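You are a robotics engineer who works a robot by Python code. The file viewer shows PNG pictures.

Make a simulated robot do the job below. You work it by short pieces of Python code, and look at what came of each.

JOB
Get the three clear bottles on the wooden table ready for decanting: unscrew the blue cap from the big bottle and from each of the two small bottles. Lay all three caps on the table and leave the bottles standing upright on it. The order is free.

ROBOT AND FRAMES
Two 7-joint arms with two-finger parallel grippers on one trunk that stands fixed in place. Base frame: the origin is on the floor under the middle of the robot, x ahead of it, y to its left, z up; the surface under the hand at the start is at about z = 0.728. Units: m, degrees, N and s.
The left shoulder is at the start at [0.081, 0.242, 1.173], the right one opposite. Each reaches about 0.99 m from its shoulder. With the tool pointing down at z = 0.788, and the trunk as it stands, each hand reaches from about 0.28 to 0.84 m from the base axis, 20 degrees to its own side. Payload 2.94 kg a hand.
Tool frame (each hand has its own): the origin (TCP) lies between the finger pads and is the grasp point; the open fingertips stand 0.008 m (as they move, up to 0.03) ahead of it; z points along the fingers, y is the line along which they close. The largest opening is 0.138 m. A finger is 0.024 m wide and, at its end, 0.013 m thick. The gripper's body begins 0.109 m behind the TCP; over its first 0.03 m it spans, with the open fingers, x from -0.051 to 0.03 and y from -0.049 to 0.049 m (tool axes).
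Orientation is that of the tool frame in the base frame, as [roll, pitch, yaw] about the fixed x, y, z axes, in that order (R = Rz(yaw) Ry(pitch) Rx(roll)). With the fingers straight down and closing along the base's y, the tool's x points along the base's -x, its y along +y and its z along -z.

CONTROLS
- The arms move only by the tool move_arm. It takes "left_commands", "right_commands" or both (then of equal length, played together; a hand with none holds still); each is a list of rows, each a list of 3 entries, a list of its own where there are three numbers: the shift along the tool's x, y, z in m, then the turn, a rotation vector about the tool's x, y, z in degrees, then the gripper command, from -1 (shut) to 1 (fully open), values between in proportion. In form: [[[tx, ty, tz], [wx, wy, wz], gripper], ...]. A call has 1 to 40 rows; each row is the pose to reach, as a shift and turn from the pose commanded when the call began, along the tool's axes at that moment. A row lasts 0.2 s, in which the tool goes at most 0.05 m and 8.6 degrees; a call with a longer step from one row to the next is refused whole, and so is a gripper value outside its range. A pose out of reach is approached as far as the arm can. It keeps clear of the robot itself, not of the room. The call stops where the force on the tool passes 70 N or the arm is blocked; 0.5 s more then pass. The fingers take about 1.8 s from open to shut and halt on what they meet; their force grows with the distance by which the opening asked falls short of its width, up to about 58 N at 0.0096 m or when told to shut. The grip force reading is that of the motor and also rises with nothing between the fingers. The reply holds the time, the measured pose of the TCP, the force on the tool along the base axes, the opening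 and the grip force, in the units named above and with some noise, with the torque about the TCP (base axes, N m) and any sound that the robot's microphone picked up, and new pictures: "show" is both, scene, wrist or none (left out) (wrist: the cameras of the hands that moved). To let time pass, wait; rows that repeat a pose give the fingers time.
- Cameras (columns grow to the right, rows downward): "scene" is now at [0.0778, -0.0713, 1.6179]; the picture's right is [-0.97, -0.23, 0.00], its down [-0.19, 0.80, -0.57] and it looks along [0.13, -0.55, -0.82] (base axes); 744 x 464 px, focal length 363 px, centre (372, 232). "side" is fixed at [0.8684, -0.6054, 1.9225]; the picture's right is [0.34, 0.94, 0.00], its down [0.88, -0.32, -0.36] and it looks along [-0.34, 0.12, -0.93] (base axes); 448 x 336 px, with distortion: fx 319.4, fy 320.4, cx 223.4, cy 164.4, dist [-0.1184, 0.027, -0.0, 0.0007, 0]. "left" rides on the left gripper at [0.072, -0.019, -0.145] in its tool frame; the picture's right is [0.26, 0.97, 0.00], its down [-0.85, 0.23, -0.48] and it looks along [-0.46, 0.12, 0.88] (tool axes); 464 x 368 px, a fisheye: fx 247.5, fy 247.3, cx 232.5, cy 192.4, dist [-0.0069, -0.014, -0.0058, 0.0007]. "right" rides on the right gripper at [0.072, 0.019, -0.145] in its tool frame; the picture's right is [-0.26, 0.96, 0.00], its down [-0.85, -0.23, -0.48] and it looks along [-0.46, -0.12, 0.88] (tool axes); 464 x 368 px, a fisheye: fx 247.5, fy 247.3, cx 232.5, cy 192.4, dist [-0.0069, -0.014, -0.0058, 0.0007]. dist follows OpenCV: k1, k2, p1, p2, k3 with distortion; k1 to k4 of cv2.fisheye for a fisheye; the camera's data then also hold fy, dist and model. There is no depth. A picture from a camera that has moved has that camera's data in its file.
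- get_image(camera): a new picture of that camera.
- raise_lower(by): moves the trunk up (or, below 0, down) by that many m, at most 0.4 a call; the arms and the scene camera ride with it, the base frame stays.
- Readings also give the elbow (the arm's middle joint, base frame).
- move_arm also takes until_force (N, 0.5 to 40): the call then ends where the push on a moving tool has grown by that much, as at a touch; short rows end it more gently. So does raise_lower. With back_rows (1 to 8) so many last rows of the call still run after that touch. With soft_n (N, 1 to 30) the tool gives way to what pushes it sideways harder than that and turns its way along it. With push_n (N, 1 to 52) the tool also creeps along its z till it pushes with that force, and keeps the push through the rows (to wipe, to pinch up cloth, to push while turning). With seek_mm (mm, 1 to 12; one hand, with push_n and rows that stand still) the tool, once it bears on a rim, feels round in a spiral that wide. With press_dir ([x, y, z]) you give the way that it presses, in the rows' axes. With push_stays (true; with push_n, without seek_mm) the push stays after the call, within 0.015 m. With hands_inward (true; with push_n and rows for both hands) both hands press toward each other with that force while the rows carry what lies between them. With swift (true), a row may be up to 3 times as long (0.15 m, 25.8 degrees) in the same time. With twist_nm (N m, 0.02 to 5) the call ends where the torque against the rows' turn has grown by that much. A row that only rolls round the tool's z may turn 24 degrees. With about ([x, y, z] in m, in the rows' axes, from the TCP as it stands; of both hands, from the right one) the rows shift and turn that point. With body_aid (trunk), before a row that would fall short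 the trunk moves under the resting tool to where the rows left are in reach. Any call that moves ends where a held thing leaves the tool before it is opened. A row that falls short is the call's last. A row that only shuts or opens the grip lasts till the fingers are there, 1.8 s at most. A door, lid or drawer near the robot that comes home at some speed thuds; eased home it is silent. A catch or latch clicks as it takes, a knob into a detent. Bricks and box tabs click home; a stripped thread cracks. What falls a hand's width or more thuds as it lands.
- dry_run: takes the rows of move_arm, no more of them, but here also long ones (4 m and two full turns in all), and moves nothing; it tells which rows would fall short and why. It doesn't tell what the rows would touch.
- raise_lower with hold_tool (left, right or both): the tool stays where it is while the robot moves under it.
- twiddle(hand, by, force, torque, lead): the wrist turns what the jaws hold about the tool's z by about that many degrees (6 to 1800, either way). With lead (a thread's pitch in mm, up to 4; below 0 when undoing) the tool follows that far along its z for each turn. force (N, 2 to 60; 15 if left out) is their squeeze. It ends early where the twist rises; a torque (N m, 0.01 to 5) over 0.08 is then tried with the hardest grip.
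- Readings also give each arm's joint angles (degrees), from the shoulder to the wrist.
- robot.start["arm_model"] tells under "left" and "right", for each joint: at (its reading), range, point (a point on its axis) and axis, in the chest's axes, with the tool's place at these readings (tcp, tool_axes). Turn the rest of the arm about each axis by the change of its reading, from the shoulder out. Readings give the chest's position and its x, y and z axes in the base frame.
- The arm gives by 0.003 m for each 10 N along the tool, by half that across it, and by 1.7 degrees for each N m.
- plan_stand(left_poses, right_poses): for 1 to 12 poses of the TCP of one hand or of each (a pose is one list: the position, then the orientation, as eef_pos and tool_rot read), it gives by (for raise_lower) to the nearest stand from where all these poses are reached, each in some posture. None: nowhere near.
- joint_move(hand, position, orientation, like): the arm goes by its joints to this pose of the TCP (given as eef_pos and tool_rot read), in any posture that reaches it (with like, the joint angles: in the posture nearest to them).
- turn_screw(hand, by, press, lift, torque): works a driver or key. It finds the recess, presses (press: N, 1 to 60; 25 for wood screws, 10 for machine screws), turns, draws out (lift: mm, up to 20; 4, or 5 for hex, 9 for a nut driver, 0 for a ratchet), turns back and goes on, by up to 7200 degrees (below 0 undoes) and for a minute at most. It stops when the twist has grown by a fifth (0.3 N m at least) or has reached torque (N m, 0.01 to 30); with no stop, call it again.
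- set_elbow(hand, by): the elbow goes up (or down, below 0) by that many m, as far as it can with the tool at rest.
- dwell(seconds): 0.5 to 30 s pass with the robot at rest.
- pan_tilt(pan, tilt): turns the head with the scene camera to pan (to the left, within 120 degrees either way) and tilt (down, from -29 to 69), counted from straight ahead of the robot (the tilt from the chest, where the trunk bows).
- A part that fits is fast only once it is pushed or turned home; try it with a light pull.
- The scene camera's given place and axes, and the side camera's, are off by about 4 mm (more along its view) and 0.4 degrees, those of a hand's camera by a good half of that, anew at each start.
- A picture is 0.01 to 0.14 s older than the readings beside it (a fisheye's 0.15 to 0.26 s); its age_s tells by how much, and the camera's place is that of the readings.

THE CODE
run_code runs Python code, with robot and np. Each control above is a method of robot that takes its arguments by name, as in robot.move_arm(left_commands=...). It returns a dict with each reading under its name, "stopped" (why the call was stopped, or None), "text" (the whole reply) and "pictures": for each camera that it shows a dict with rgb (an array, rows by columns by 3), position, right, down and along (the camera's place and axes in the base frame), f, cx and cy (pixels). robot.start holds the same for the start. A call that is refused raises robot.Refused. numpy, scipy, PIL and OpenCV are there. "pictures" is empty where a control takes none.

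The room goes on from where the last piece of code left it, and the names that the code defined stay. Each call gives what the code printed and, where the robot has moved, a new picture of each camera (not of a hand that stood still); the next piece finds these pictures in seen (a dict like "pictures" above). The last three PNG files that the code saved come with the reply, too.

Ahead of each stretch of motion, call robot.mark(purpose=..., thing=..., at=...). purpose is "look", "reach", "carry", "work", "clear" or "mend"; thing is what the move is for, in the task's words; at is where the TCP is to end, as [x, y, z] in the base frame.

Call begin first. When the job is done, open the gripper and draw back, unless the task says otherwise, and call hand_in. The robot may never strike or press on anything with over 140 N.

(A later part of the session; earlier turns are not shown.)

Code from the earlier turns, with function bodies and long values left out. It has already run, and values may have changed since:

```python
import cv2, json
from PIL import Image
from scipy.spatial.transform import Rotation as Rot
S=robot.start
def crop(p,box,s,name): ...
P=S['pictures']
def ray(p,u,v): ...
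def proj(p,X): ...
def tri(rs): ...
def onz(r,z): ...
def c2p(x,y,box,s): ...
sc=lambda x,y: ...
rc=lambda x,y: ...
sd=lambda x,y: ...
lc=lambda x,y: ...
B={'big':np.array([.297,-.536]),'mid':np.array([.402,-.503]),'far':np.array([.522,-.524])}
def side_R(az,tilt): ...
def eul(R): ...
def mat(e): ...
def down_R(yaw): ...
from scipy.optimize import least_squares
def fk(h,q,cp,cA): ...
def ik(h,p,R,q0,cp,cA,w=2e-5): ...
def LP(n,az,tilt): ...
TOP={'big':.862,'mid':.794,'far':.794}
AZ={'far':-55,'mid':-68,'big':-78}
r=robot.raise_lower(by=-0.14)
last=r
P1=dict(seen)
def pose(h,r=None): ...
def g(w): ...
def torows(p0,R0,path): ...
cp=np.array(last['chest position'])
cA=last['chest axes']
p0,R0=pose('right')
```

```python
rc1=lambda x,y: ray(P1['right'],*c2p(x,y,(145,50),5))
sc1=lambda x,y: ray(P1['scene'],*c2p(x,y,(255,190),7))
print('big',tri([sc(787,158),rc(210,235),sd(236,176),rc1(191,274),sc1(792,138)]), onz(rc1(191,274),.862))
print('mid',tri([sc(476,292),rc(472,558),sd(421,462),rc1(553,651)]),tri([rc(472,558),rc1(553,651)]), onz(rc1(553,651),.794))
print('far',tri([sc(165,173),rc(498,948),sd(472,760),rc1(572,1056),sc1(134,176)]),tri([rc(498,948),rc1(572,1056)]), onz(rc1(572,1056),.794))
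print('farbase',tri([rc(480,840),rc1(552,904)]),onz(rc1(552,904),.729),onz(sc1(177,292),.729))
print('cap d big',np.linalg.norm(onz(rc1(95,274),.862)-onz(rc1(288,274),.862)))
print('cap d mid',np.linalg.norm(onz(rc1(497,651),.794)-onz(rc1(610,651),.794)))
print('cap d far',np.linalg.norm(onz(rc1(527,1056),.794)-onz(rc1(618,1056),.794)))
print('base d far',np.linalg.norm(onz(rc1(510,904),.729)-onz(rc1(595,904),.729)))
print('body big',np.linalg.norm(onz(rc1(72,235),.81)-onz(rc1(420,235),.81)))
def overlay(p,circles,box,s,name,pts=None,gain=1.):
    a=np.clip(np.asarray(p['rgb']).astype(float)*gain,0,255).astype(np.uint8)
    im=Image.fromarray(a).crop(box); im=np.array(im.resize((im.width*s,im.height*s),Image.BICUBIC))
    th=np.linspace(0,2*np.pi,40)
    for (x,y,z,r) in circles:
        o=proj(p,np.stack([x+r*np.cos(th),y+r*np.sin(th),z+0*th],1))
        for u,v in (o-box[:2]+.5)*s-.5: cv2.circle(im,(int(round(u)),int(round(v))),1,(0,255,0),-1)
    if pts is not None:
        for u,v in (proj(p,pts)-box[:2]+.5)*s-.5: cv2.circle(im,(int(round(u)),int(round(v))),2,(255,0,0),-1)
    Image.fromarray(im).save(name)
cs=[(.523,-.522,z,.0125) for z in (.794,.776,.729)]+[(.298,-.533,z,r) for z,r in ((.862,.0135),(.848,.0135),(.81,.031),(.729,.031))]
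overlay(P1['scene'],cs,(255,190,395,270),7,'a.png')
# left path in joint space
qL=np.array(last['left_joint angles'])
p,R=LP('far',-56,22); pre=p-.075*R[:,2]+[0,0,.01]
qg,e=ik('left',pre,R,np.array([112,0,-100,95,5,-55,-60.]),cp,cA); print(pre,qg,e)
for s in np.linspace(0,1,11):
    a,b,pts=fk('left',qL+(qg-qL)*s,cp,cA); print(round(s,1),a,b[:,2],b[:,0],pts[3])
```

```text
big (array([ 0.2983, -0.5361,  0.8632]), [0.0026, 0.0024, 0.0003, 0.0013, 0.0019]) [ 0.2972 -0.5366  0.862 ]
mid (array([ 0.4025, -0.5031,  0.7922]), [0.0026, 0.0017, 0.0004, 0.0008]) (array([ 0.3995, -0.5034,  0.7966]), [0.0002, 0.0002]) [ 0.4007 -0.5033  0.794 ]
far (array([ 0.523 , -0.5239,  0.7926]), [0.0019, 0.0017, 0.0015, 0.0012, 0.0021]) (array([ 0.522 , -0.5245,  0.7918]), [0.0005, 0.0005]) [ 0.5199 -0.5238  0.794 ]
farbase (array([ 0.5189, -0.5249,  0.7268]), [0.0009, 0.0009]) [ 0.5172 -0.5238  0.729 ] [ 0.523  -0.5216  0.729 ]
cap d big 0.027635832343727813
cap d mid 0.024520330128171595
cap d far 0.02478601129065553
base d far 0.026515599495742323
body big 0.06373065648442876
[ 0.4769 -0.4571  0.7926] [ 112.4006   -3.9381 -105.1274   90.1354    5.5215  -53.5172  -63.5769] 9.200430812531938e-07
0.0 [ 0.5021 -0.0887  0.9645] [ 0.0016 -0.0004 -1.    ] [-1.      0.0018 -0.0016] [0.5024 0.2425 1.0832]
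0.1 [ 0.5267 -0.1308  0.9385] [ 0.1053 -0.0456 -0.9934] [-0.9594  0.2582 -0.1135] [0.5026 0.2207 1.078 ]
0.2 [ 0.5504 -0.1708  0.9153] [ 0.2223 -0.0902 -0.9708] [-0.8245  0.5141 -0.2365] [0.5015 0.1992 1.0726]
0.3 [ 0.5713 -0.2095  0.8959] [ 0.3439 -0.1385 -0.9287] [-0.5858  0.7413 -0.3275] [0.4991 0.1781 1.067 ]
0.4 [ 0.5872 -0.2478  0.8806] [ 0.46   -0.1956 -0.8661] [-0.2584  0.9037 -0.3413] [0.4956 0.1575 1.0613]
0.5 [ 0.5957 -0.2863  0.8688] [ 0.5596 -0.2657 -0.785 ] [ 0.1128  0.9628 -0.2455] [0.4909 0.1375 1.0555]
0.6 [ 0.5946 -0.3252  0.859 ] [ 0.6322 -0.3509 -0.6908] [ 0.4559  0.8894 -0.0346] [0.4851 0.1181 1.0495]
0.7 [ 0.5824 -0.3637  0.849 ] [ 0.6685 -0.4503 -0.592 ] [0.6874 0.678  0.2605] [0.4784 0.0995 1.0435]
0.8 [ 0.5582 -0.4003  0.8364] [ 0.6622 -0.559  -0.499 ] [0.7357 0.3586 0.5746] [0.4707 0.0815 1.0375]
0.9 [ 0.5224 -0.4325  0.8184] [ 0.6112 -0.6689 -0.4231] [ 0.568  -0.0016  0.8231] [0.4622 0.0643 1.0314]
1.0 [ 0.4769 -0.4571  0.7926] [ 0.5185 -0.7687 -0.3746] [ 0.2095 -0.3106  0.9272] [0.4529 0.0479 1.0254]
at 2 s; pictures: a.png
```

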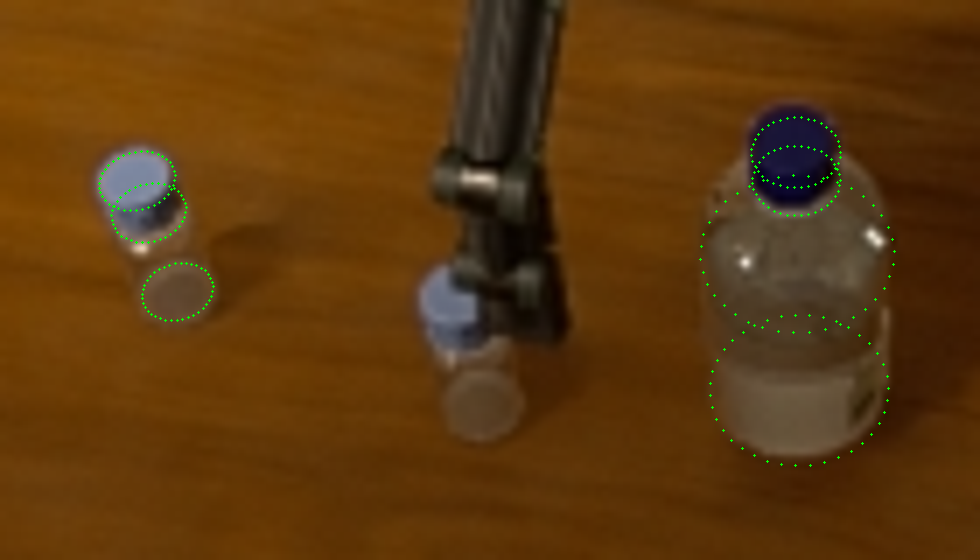

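```python
from scipy.spatial.transform import Slerp
from scipy.interpolate import PchipInterpolator, CubicSpline
B={'big':np.array([.298,-.536]),'mid':np.array([.402,-.503]),'far':np.array([.522,-.524])}
CMD={h:pose(h) for h in ('left','right')}
def ease(n,k=.5):
    s=np.arange(1,n+1)/n
    return (1-k)*s+k*(3*s**2-2*s**3)
def steps(h,path):
    pp=[CMD[h]]+[x[:2] for x in path]
    return max(np.linalg.norm(a[0]-b[0]) for a,b in zip(pp,pp[1:])),max(np.degrees(Rot.from_matrix(a[1].T@b[1]).magnitude()) for a,b in zip(pp,pp[1:]))
def go(left=None,right=None,dry=False,**kw):
    global last
    a={}
    if left: a['left_commands']=torows(*CMD['left'],left)
    if right: a['right_commands']=torows(*CMD['right'],right)
    if dry:
        print({h:steps(h,x) for h,x in (('left',left),('right',right)) if x}); print(robot.dry_run(**a)['text']); return
    r=robot.move_arm(**a,**kw); last=r
    for h,x in (('left',left),('right',right)):
        if x: CMD[h]=(x[-1][0].copy(),x[-1][1].copy()) if not r['stopped'] else pose(h,r)
    print(r['text']); return r
AZ={'far':-58,'mid':-68,'big':-78}; TILT=21
def LP(n):
    R=side_R(AZ[n],TILT)
    return np.array([*B[n],.750 if n!='big' else .775])-(.014 if n!='big' else .004)*R[:,2],R
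p,R=LP('far'); pre=p-.065*R[:,2]+[0,0,.005]
qg,e=ik('left',pre,R,qg,cp,cA)
ss=np.linspace(0,1,200); F=[fk('left',qL+(qg-qL)*s,cp,cA)[:2] for s in ss]
Rs=Rot.from_matrix([f[1] for f in F]); arc=np.r_[0,np.cumsum((Rs[:-1].inv()*Rs[1:]).magnitude())]; print(np.degrees(arc[-1]))
N=30
si=np.interp(ease(N,.3)*arc[-1],arc,ss)
Lpath=[]
for i,s in enumerate(si):
    a,b,_=fk('left',qL+(qg-qL)*s,cp,cA); Lpath.append((a,Rot.from_matrix(b).as_matrix(),max(.056,.1378-.007*(i+1))))
Lpath[-1]=(pre,R,.056)
pr0,Rr0=CMD['right']; tg=np.array([*B['far'],.85])
Rpath=[]
for i in range(N):
    s=min(1,(i+1)/16); s=3*s*s-2*s**3
    pp=pr0+(tg-pr0)*s; pp[2]=pr0[2]+(tg[2]-pr0[2])*s*s
    Rpath.append((pp,down_R(180),max(.044,.1378-.007*(i+1))))
go(Lpath,Rpath,dry=True)
```

```text
236.59148513959957
{'left': (np.float64(0.022236828466808026), np.float64(9.063887819754969)), 'right': (np.float64(0.016057436270741247), np.float64(0.1732554347692629))}
left hand would fall short: row 23 (row 23: joint 2 at its end (1 is at the shoulder); short by 0.013 m and 266.0 degrees; another posture of the arm reaches the last pose; with body_aid the robot looks for a place from which the rows are in reach)
at 2 s; pictures: scene, side
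```

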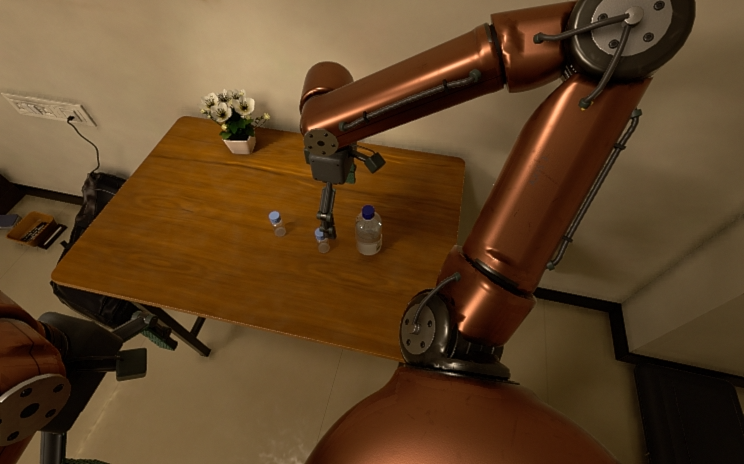

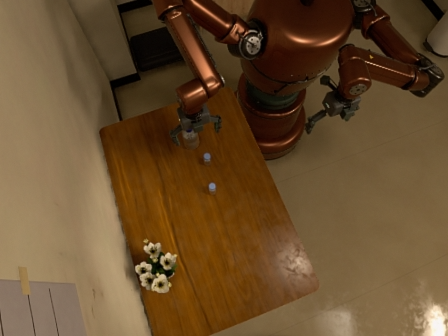

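```python
def torows(p0,R0,path):
    rows=[];prev=np.zeros(3)
    for p,R,w in path:
        v=Rot.from_matrix(R0.T@R).as_rotvec(degrees=True); n=np.linalg.norm(v)
        if n>1e-6:
            c=[v/n*(n+360*k) for k in (-1,0,1)]
            v=min(c,key=lambda x:np.linalg.norm(x-prev))
        prev=v; rows.append([(R0.T@(p-p0)).tolist(),v.tolist(),g(w)])
    return rows
N=31
si=np.interp(ease(N,.22)*arc[-1],arc,ss)
Lpath=[]
for i,s in enumerate(si):
    a,b,_=fk('left',qL+(qg-qL)*s,cp,cA); Lpath.append((a,Rot.from_matrix(b).as_matrix(),max(.056,.1378-.007*(i+1))))
Lpath[-1]=(pre,R,.056)
Rpath=[]
for i in range(N):
    s=min(1,(i+1)/N); s=3*s*s-2*s**3
    pp=pr0+(tg-pr0)*s; pp[2]=pr0[2]+(tg[2]-pr0[2])*s*s
    Rpath.append((pp,down_R(180),max(.044,.1378-.007*(i+1))))
print(np.array([r[1] for r in torows(*CMD['left'],Lpath)])[18:].round(0))
go(Lpath,Rpath,dry=True)
go(Lpath+[(p,R,.056)],Rpath+[(np.array([*B['far'],.81]),down_R(180),.044)],dry=True)
for n in ('mid','big'):
    pp,RR=LP(n); go(Lpath+[(pp-.07*RR[:,2],RR,.056),(pp,RR,.056)],dry=True)
```

```text
[[ -40.  -57.  127.]
 [ -46.  -59.  133.]
 [ -52.  -61.  139.]
 [ -58.  -62.  145.]
 [ -64.  -64.  150.]
 [ -71.  -65.  155.]
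 [ -78.  -66.  160.]
 [ -85.  -67.  164.]
 [ -92.  -68.  168.]
 [-100.  -68.  172.]
 [-107.  -68.  174.]
 [-115.  -69.  177.]
 [-123.  -68.  179.]]
{'left': (np.float64(0.02321223596174023), np.float64(8.470136724260414)), 'right': (np.float64(0.008294930328624774), np.float64(0.1732554347692629))}
every row is in reach
{'left': (np.float64(0.06695475462731862), np.float64(8.470136724260414)), 'right': (np.float64(0.039999999999999925), np.float64(0.1732554347692629))}
every row is in reach
{'left': (np.float64(0.11465712588098115), np.float64(10.0))}
every row is in reach
{'left': (np.float64(0.20023198969892397), np.float64(19.999999999999986))}
every row is in reach
at 2 s; pictures: scene, side
```

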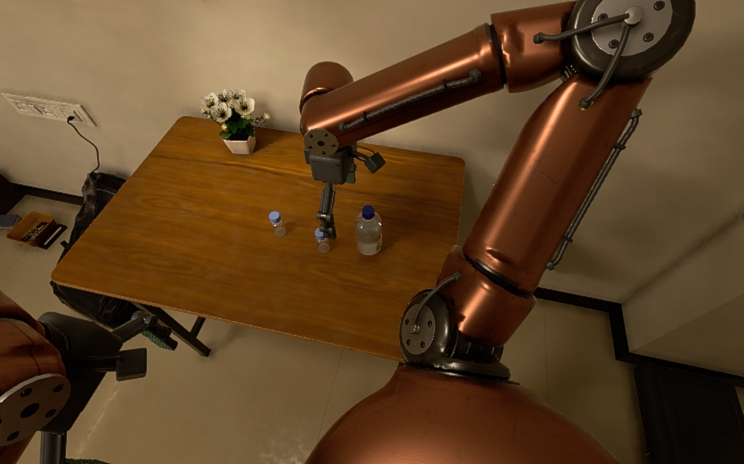

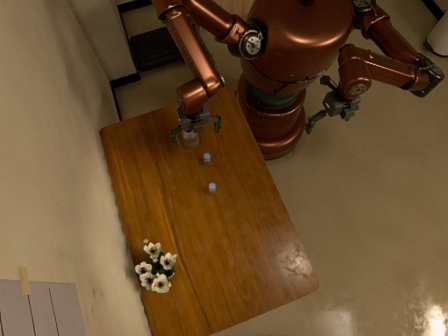

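```python
robot.mark(purpose='reach',thing='far small bottle and its blue cap',at=pre.tolist())
r=go(Lpath,Rpath)
```

```text
t: 9.4
left_eef_pos: [0.4824, -0.4618, 0.783]
left_tool_rot: [179.2, -68.8, -57.5]
left_ft_force: [-0.6, 0.1, 0.3]
left_torque: [0.02, -0.03, -0.02]
left_gripper_width: 0.056
left_grip_force: 0.1
left_joint angles: [132.7, -9.0, -121.9, 87.6, 1.8, -45.4, -30.7]
left_elbow: [0.4035, -0.0063, 1.1178]
right_eef_pos: [0.5216, -0.5249, 0.8493]
right_tool_rot: [-180.0, -0.3, 180.0]
right_ft_force: [-0.5, -0.5, 0.1]
right_torque: [0.01, -0.02, 0.01]
right_gripper_width: 0.0437
right_grip_force: 0.0
right_joint angles: [51.6, 108.9, -35.2, 114.9, 107.6, -85.0, 27.6]
right_elbow: [0.1755, -0.5994, 1.1321]
left joints allow a turn about the tool's z of: [180.0, -200.0]
right joints allow a turn about the tool's z of: [140.0, -200.0]
trunk travel left (down, up): [-0.185, 0.549]
chest position: [0.0841, -0.0003, 1.0139]
chest axes: [[0.9722, 0.0001, -0.2341], [0.0, 1.0, 0.0006], [0.2341, -0.0006, 0.9722]]
head pan, tilt: [-76.7, 55.2]
at 9 s; pictures: scene, right, left, side
```

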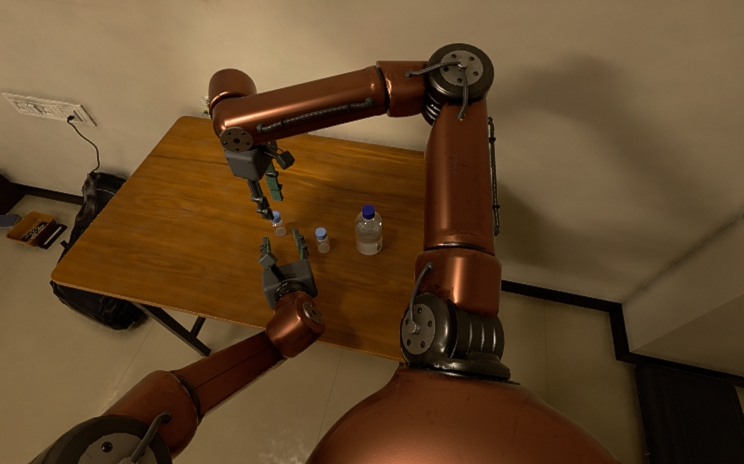

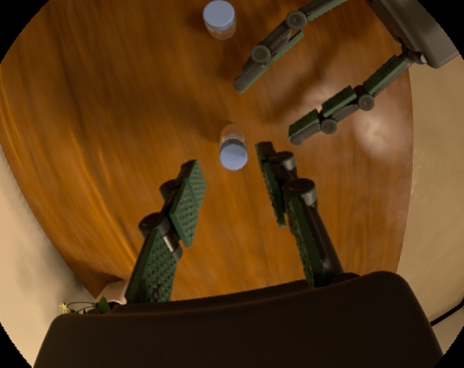

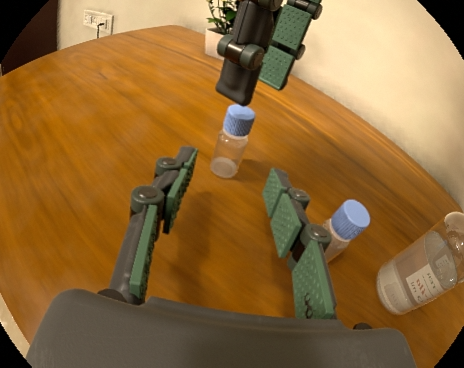

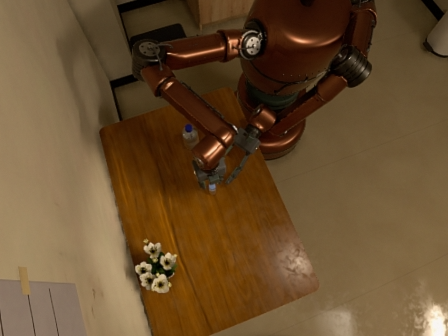

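```python
P2=dict(seen)
def tips(h,zs=(.03,.0),r=None):
    p,R=pose(h,r); w=(r or last)[h+'_gripper_width']
    return np.array([p+R@[x,y,z] for x in (-.012,.012) for y in (-w/2,w/2) for z in zs])
cs=[(*B['far'],z,r) for z,r in ((.794,.0125),(.779,.0125),(.728,.0135))]
T=np.r_[tips('left'),tips('right')]
overlay(P2['left'],cs,(150,20,320,220),6,'a.png',T,1.2)
overlay(P2['right'],cs,(160,50,340,230),6,'b.png',T,1.5)
crop(P2['left'],(310,180,464,330),6,'c.png')
```

```text
at 9 s; pictures: a.png, b.png, c.png
```

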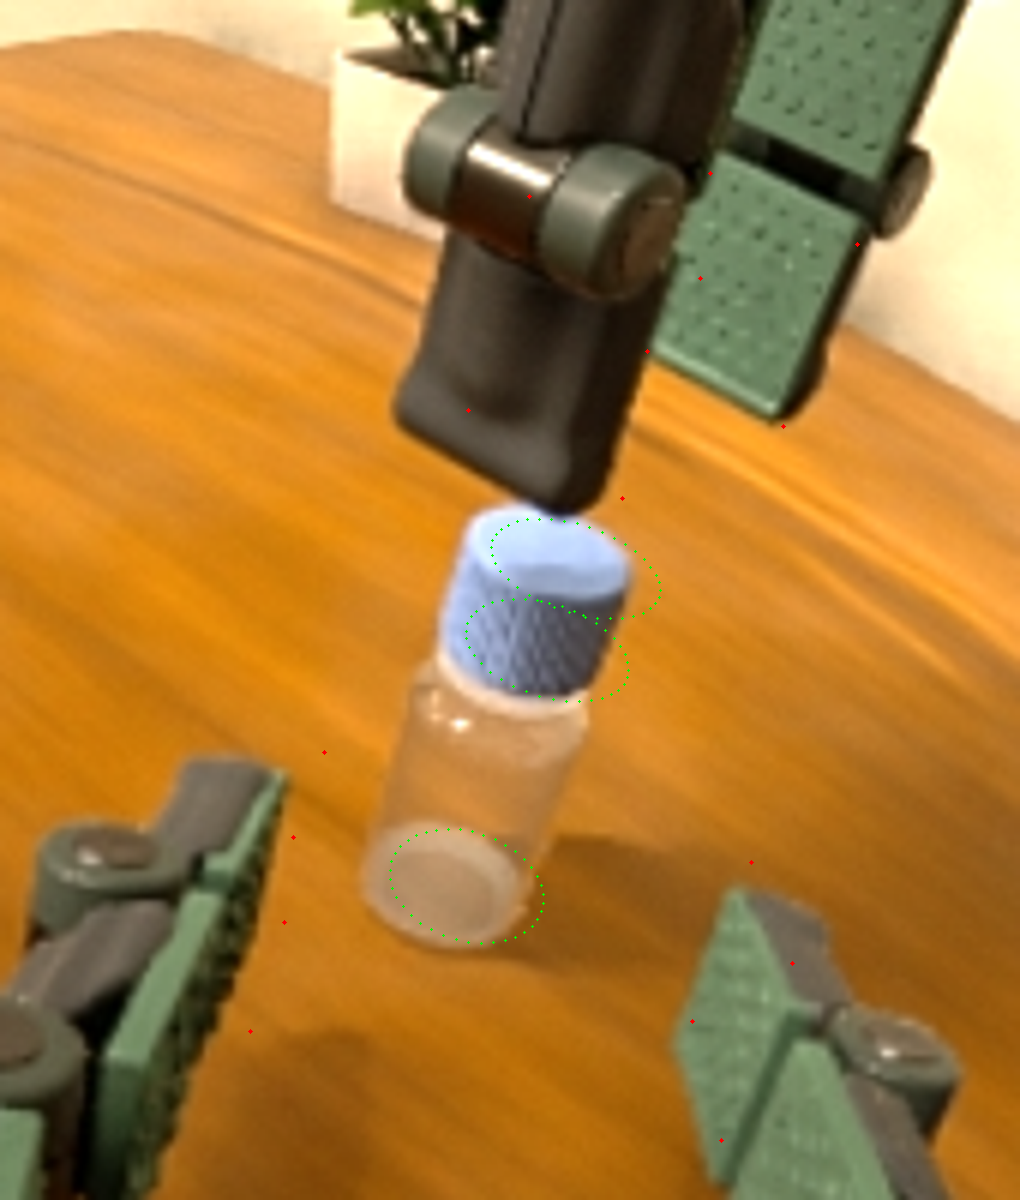

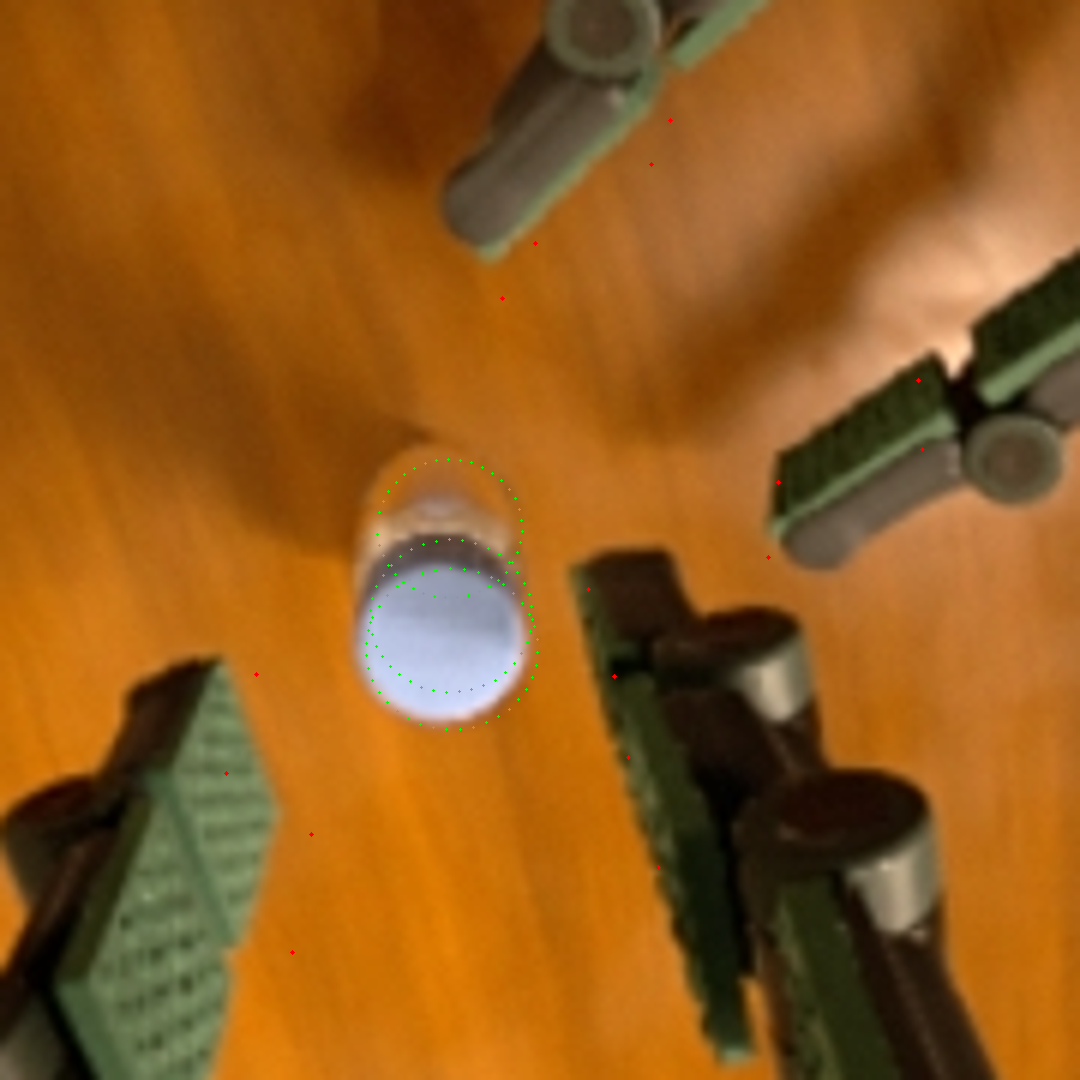

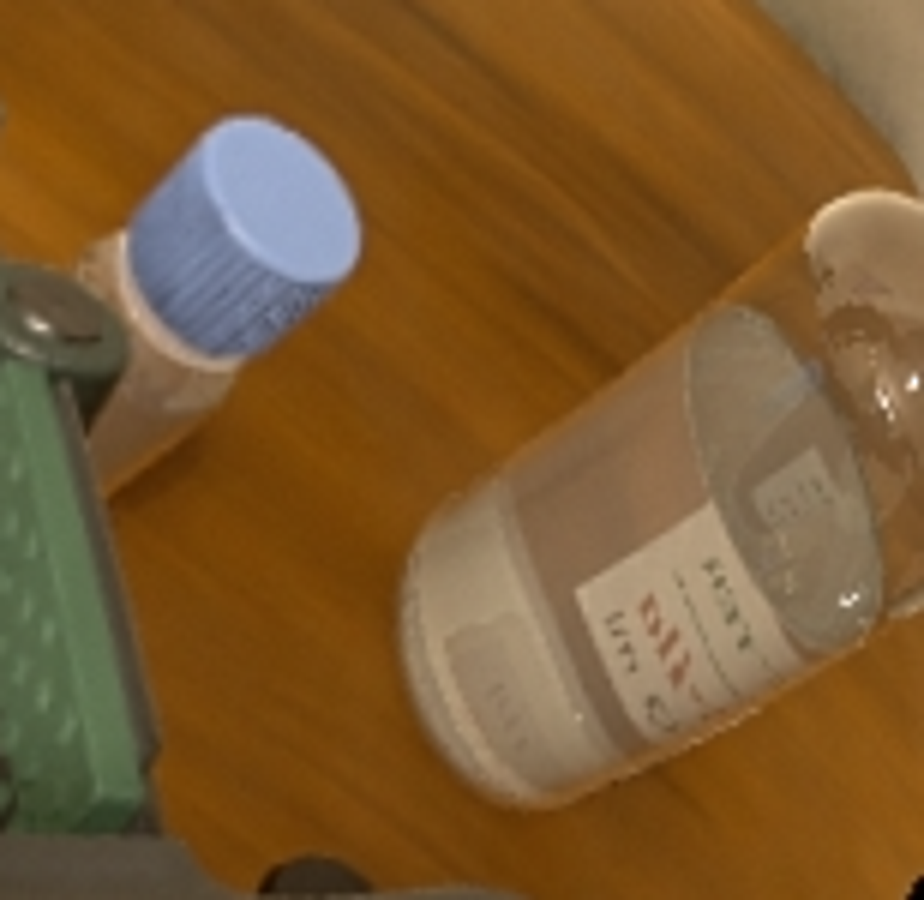

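```python
r2=last
L2=lambda x,y:c2p(x,y,(150,20),6); R2=lambda x,y:c2p(x,y,(160,50),6)
obs=[] # cam, picture, point spec, uv, sigma px
def tip(h,sx,sy,r): return ('tip',h,sx,sy,r)
obs+=[('left',P2['left'],tip('left',1,-1,r2),L2(284,772),.7),('left',P2['left'],tip('left',1,1,r2),L2(737,887),.7),('left',P2['left'],tip('left',-1,1,r2),L2(674,1042),.7),
 ('left',P2['left'],tip('right',1,-1,r2),L2(775,421),.7),('left',P2['left'],('top','far'),L2(549,551),.5),('left',P2['left'],('base','far'),L2(443,886),1.),
 ('left',P2['left'],('top','mid'),c2p(281,199,(310,180),6),.6),
 ('right',P2['right'],tip('right',1,-1,r2),R2(220,659),.7),('right',P2['right'],tip('right',-1,-1,r2),R2(279,817),.7),('right',P2['right'],tip('right',1,1,r2),R2(570,572),.7),
 ('right',P2['right'],tip('left',1,1,r2),R2(490,262),.7),('right',P2['right'],tip('left',1,-1,r2),R2(768,527),.7),('right',P2['right'],tip('left',-1,-1,r2),R2(778,455),.7),
 ('right',P2['right'],('top','far'),R2(443,642),.5)]
for n,a,b,c in (('big',(787,158),(210,235),(236,176)),('mid',(476,292),(472,558),(421,462)),('far',(165,173),(498,948),(472,760))):
    obs+=[('scene',P['scene'],('top',n),c2p(*a,(230,220),8),.5),('right',P['right'],('top',n),c2p(*b,(170,50),6),.5),('side',P['side'],('top',n),c2p(*c,(165,110),10),.5)]
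obs+=[('left',P['left'],('top','mid'),c2p(276,304,(20,0),8),.5),('left',P['left'],('top','far'),c2p(165,717,(20,0),8),.5),('left',P['left'],('base','far'),c2p(297,685,(20,0),8),.7),('left',P['left'],('base','mid'),c2p(409,306,(20,0),8),.7)]
for sp,a in ((('top','big'),(191,274)),(('top','mid'),(553,651)),(('top','far'),(572,1056)),(('base','far'),(552,904))): obs.append(('right',P1['right'],sp,c2p(*a,(145,50),5),.6))
for sp,a in ((('top','big'),(792,138)),(('top','far'),(134,176)),(('base','far'),(177,292))): obs.append(('scene',P1['scene'],sp,c2p(*a,(255,190),7),.5))
CAMS=['left','right','scene','side']
def corr(p,c):
    A=np.stack([p['right'],p['down'],p['along']],1); A2=A@Rot.from_rotvec(c[3:]).as_matrix()
    q=dict(p); q['position']=np.array(p['position'])+A@c[:3]; q['right'],q['down'],q['along']=A2.T; return q
def point(sp,x):
    v=x[24:]
    if sp[0]=='tip':
        _,h,sx,sy,r=sp; p,R=pose(h,r); w=r[h+'_gripper_width']
        return p+R@[sx*v[10],sy*(w/2+v[11]),v[9]-1.15*w*w]
    i=['big','mid','far'].index(sp[1])
    return np.array([v[2*i],v[2*i+1],v[8] if sp[0]=='base' else (v[6] if i==0 else v[7])])
x0=np.r_[np.zeros(24),B['big'],B['mid'],B['far'],.862,.794,.729,.03,.0115,0]
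def res(x):
    o=[(proj(corr(p,x[6*CAMS.index(c):6*CAMS.index(c)+6]),point(sp,x))[0]-uv)/s for c,p,sp,uv,s in obs]
    pr=np.r_[np.tile([.0025]*3+[.0045]*3,2),np.tile([.004,.004,.006]+[.007]*3,2)]
    return np.r_[np.concatenate(o),x[:24]/pr]
sol=least_squares(res,x0,x_scale=.001); X=sol.x
print(X[:24].reshape(4,6)); print(X[24:]); print(np.sqrt(np.diag(np.linalg.inv(sol.jac.T@sol.jac)))[24:]); print(sol.fun[:2*len(obs)].round(1))
CAL={c:X[6*i:6*i+6] for i,c in enumerate(CAMS)}
def cam(n,pp=None): return corr((pp or seen)[n],CAL[n])
for i,n in enumerate(['big','mid','far']): B[n]=X[24+2*i:26+2*i].copy()
zt=X[31]
cs=[(*B[n],z,r) for n in('far','mid') for z,r in ((zt,.012),(zt-.017,.012),(.728,.0135),(.768,.0135))]+[(*B['big'],z,.031) for z in (.728,.78,.82)]
overlay(cam('left',P2),cs,(190,90,280,190),10,'a.png',None,1.)
overlay(cam('left',P2),cs,(310,180,464,330),6,'c.png',None,1.3)
```

```text
[[ 0.0032 -0.001  -0.0001  0.0023 -0.0001  0.    ]
 [ 0.0029  0.0026 -0.0017 -0.0032  0.0014  0.0026]
 [-0.0002  0.0009  0.0014  0.0015 -0.0003  0.0032]
 [ 0.0004 -0.0003 -0.0001  0.0011  0.0015  0.0007]]
[ 0.2996 -0.5336  0.4033 -0.5007  0.5229 -0.5219  0.867   0.7985  0.7304
  0.0299  0.0119  0.001 ]
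[0.0006 0.0007 0.0005 0.0006 0.0004 0.0005 0.0025 0.0007 0.0011 0.0004
 0.0002 0.0002]
[ 0.5 -0.2  0.2 -0.2  1.2  1.  -1.4 -0.4  0.1  0.2 -0.5 -0.  -0.1 -0.2
  0.8  0.4  0.2  0.6  0.1 -0.5 -0.1 -0.6 -0.3  0.1 -0.5  0.1  0.4 -0.2
  0.1 -0.7  0.6  0.3  0.2  0.   0.1  0.3  0.2 -0.3 -0.2 -0.3 -0.2 -0.4
  0.  -0.7  0.   0.2 -0.2 -0.4 -0.2 -0.2  0.4 -0.3  0.   0.4 -0.5 -0.2
 -0.1  0.1 -0.6  0.8 -0.3  0.6 -0.1  0.6  0.  -0.1  0.   0.2]
at 9 s; pictures: a.png, c.png
```

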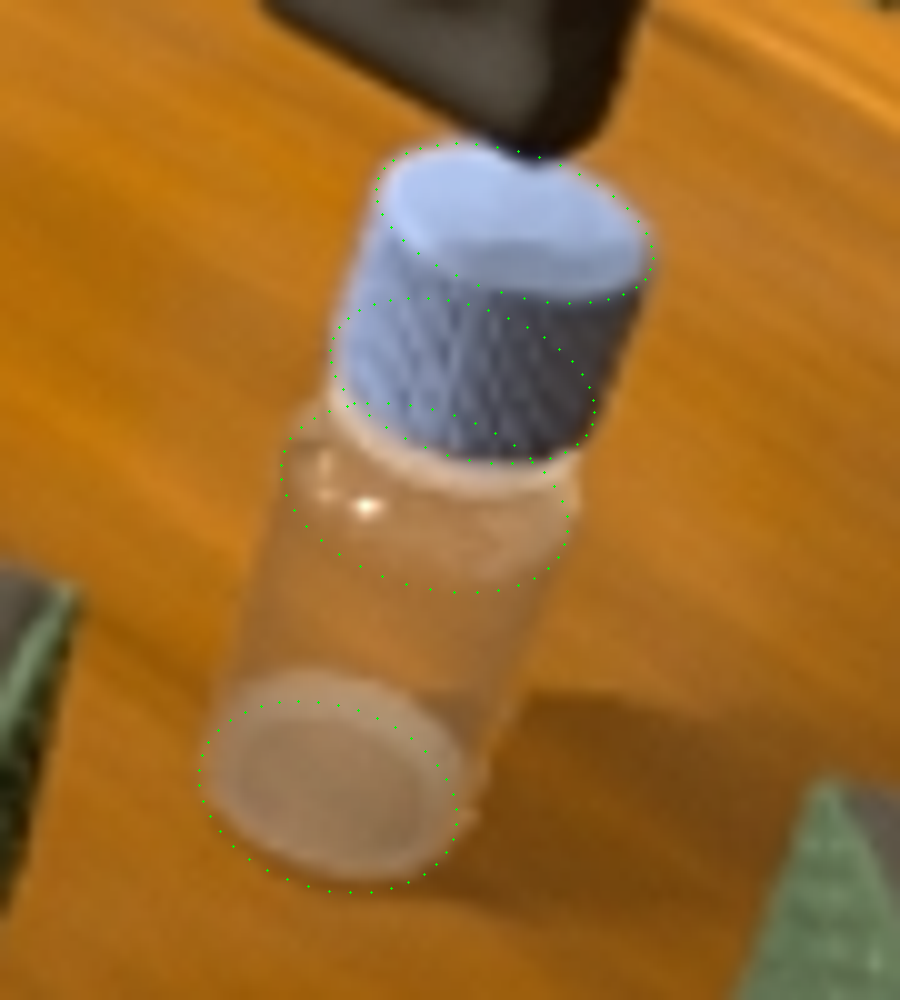

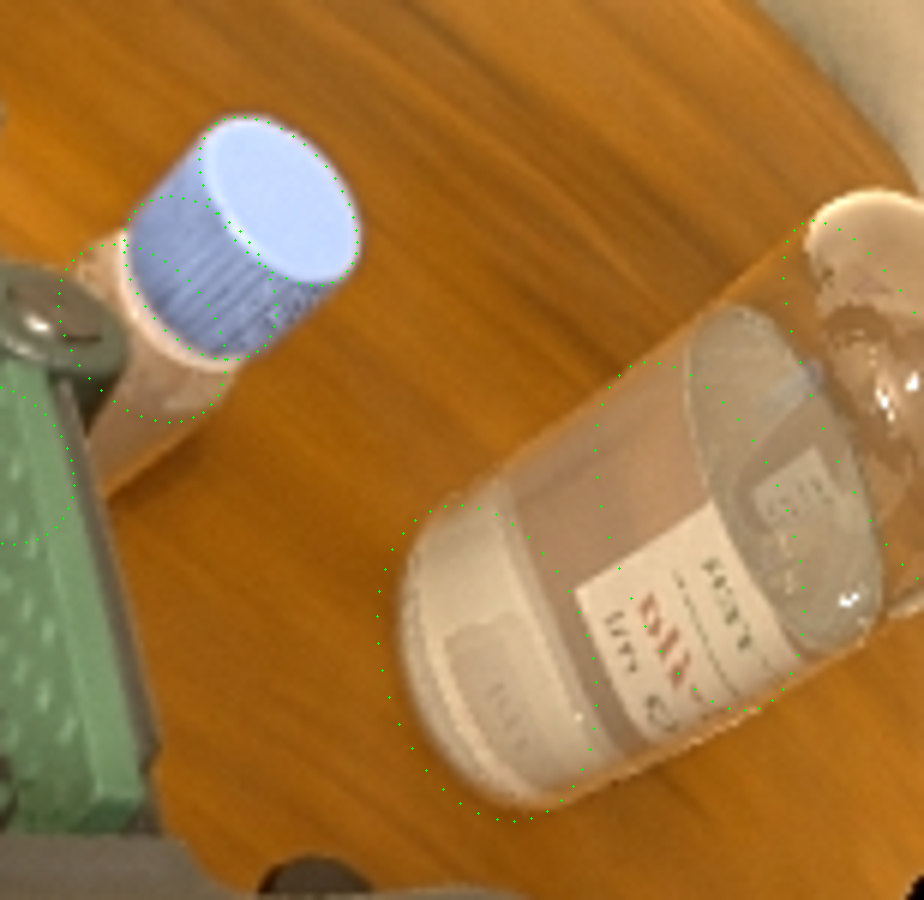

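```python
def meas(n=4):
    rs=[robot.get_image(camera='side') for _ in range(n)]
    if 'left_eef_pos' not in rs[0]: rs=[last]
    return {h:(np.mean([pose(h,r)[0] for r in rs],0),Rot.from_matrix([pose(h,r)[1] for r in rs]).mean().as_matrix()) for h in ('left','right')}
M=meas()
for h in M: print(h,M[h][0]-CMD[h][0],Rot.from_matrix(M[h][1]@CMD[h][1].T).as_rotvec(degrees=True))
CMD.update(M)
def LP(n):
    R=side_R(AZ[n],TILT)
    return np.array([*B[n],.752 if n!='big' else .775])-(.014 if n!='big' else .010)*R[:,2],R
def line(h,p,R,n,w0,w1,start=None,k=.8):
    p0,R0=start or CMD[h]; sl=Slerp([0,1],Rot.from_matrix([R0,R]))
    return [(p0+(p-p0)*s,sl(min(s,1)).as_matrix(),w0+(w1-w0)*s) for s in ease(n,k)]
p,R=LP('far')
Lp=line('left',p,R,7,.056,.044); Rp=line('right',np.array([*B['far'],.8155]),down_R(180),7,.044,.036)
Lp.append((p,R,.019)); Rp.append(Rp[-1])
robot.mark(purpose='reach',thing='far small bottle and its blue cap',at=p.tolist())
r=go(Lp,Rp)
```

```text
left [-0.0005 -0.0003 -0.0003] [ 0.0155  0.3503 -0.2464]
right [-0.0004 -0.0009 -0.0007] [-0.   0.3  0. ]
t: 13.1
left_eef_pos: [0.5162, -0.5095, 0.7579]
left_tool_rot: [-179.8, -69.1, -57.8]
left_ft_force: [0.3, 0.0, -0.7]
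left_torque: [-0.01, 0.02, 0.0]
left_gripper_width: 0.0272
left_grip_force: 34.3
left_joint angles: [123.4, -15.0, -121.7, 69.7, 2.5, -37.6, -37.7]
left_elbow: [0.4034, -0.018, 1.0536]
right_eef_pos: [0.5228, -0.523, 0.8162]
right_tool_rot: [-179.7, 0.2, 179.9]
right_ft_force: [-0.9, 0.2, 1.0]
right_torque: [0.01, 0.02, -0.02]
right_gripper_width: 0.0365
right_grip_force: 0.1
right_joint angles: [48.9, 108.0, -37.2, 116.8, 104.3, -80.3, 28.9]
right_elbow: [0.1758, -0.6041, 1.1224]
left joints allow a turn about the tool's z of: [160.0, -160.0]
right joints allow a turn about the tool's z of: [140.0, -200.0]
trunk travel left (down, up): [-0.185, 0.549]
chest position: [0.0843, -0.0003, 1.0137]
chest axes: [[0.9724, 0.0002, -0.2332], [0.0, 1.0, 0.0006], [0.2332, -0.0006, 0.9724]]
head pan, tilt: [-76.7, 55.2]
at 13 s; pictures: scene, right, left, side
```

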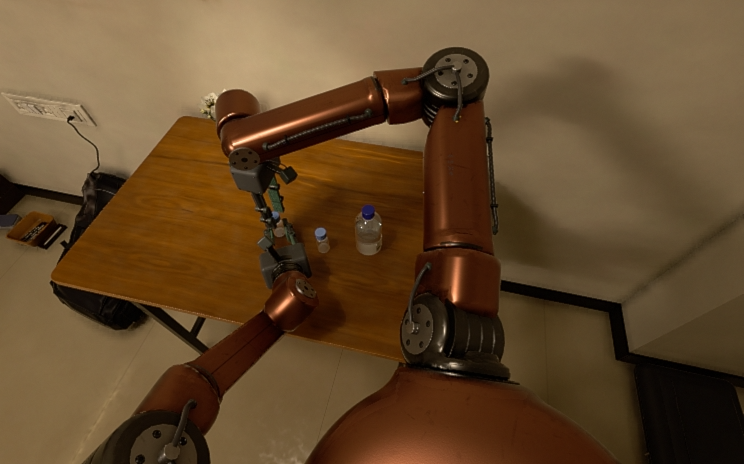

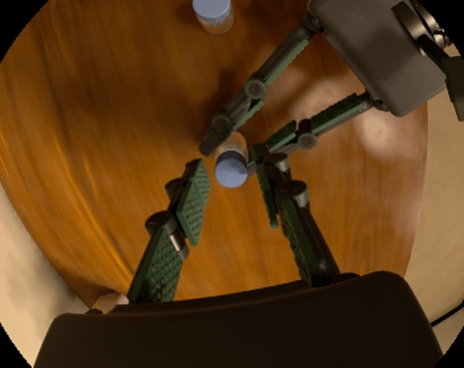

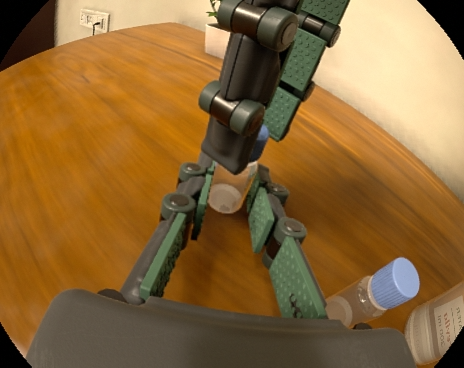

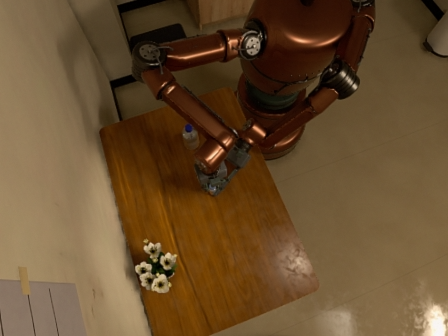

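```python
def check(n,zt,rad=.012,hh=.017,r=None):
    p,R=pose('right',r)
    cs=[(p[0],p[1],z,rad) for z in (zt,zt-hh)]
    overlay(cam('right'),cs,(180,110,290,220),9,'a.png',None,1.6)
    overlay(cam('left'),cs,(180,90,310,230) if n!='big' else (180,0,330,160),7,'b.png',None,1.2)
check('far',.7985)
print(robot.get_image(camera='side')['text'])
```

```text
taken
at 13 s; pictures: a.png, b.png
```

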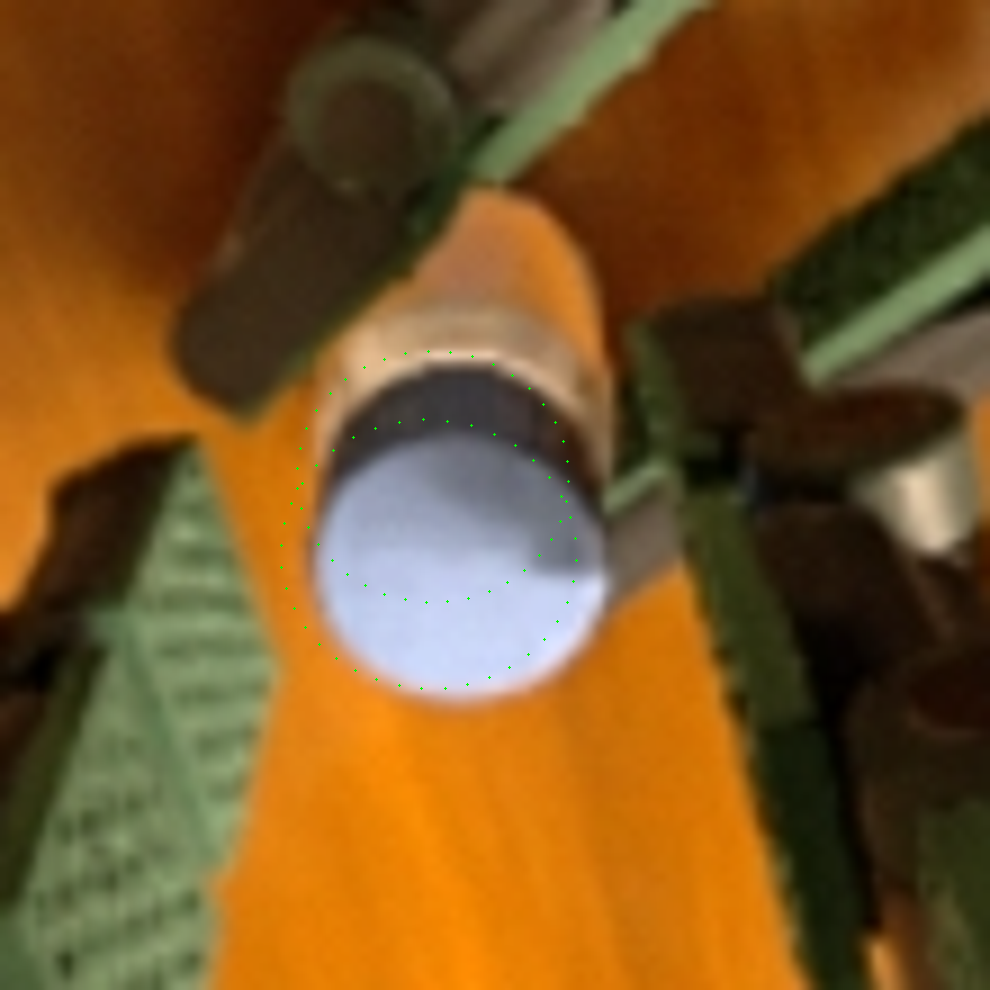

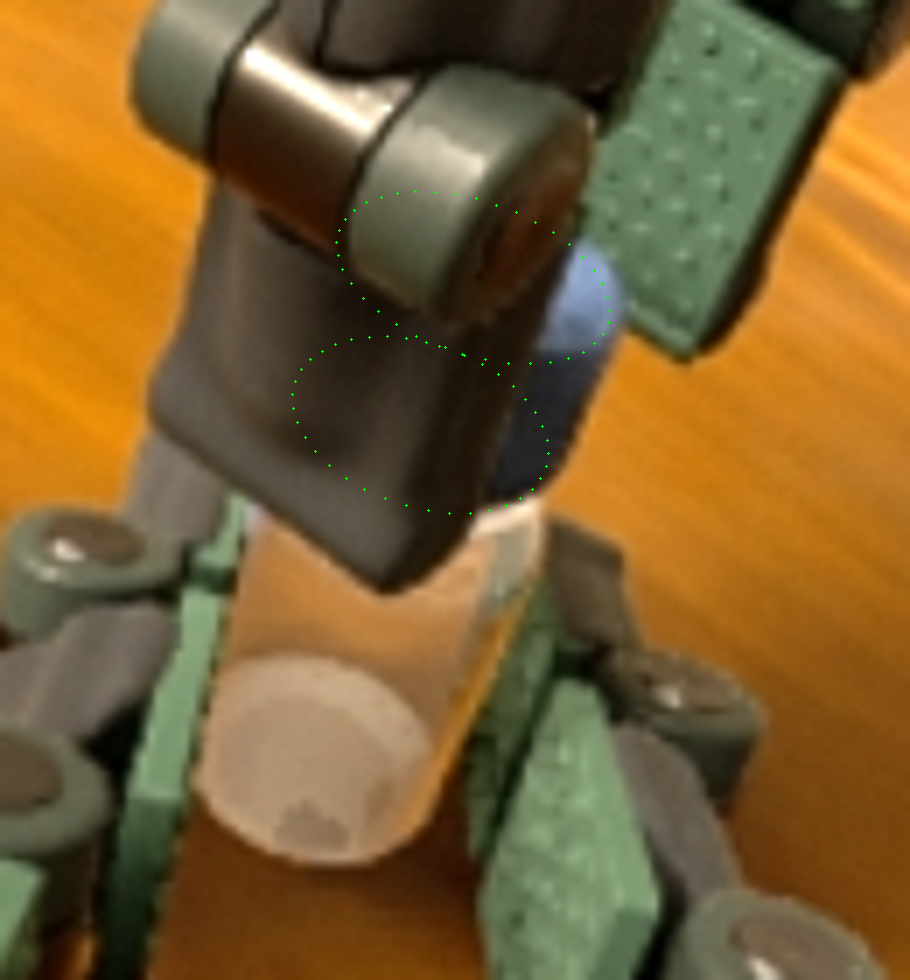

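```python
def fresh(n,k=4):
    ps=[robot.get_image(camera=n)['pictures'][n] for _ in range(k)]
    q=dict(ps[0]); q['rgb']=np.mean([np.asarray(p['rgb'],float) for p in ps],0)
    for a in ('position','right','down','along'): q[a]=np.mean([p[a] for p in ps],0)
    print(n,np.std([p['position'] for p in ps],0),q['position']-seen[n]['position'] if n in seen else '')
    return q
Fr={n:fresh(n) for n in ('left','right')}
def tool_from_cam(h,pc):
    p0,R0=pose(h,S); c=P[h]; A0=np.stack([c['right'],c['down'],c['along']],1); A=np.stack([pc['right'],pc['down'],pc['along']],1)
    D=Rot.from_matrix(A@A0.T).as_matrix(); return pc['position']+D@(p0-c['position']),D@R0
for h in Fr:
    p,R=tool_from_cam(h,Fr[h]); print(h,p,eul(R),p+R[:,2]*(.014 if h=='left' else .022))
for z in (.7975,.7985,.8): print(onz(ray(cam('right',Fr),*c2p(461,568,(180,110),9)),z))
c=onz(ray(cam('right',Fr),*c2p(461,568,(180,110),9)),.7995)
cs=[(c[0],c[1],z,r) for z,r in ((.7995,.012),(.7825,.012),(.731,.0135))]
T=np.r_[tips('left',(.029,)),tips('right',(.0285,))]
overlay(cam('right',Fr),cs,(180,110,290,220),9,'a.png',T,1.6)
overlay(cam('left',Fr),cs,(180,90,310,230),7,'b.png',T,1.2)
```

```text
left [0. 0. 0.] [0. 0. 0.]
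right [0. 0. 0.] [0. 0. 0.]
left [ 0.5164 -0.511   0.7586] [179.70859647563768, -69.03235326625257, -57.22047164931804] [ 0.5235 -0.522   0.7536]
right [ 0.5227 -0.5221  0.8153] [-179.717820271391, 0.21663786749337244, -179.89855884799164] [ 0.5227 -0.5222  0.7933]
[ 0.5248 -0.5208  0.7975]
[ 0.5244 -0.5207  0.7985]
[ 0.5237 -0.5205  0.8   ]
at 13 s; pictures: a.png, b.png
```

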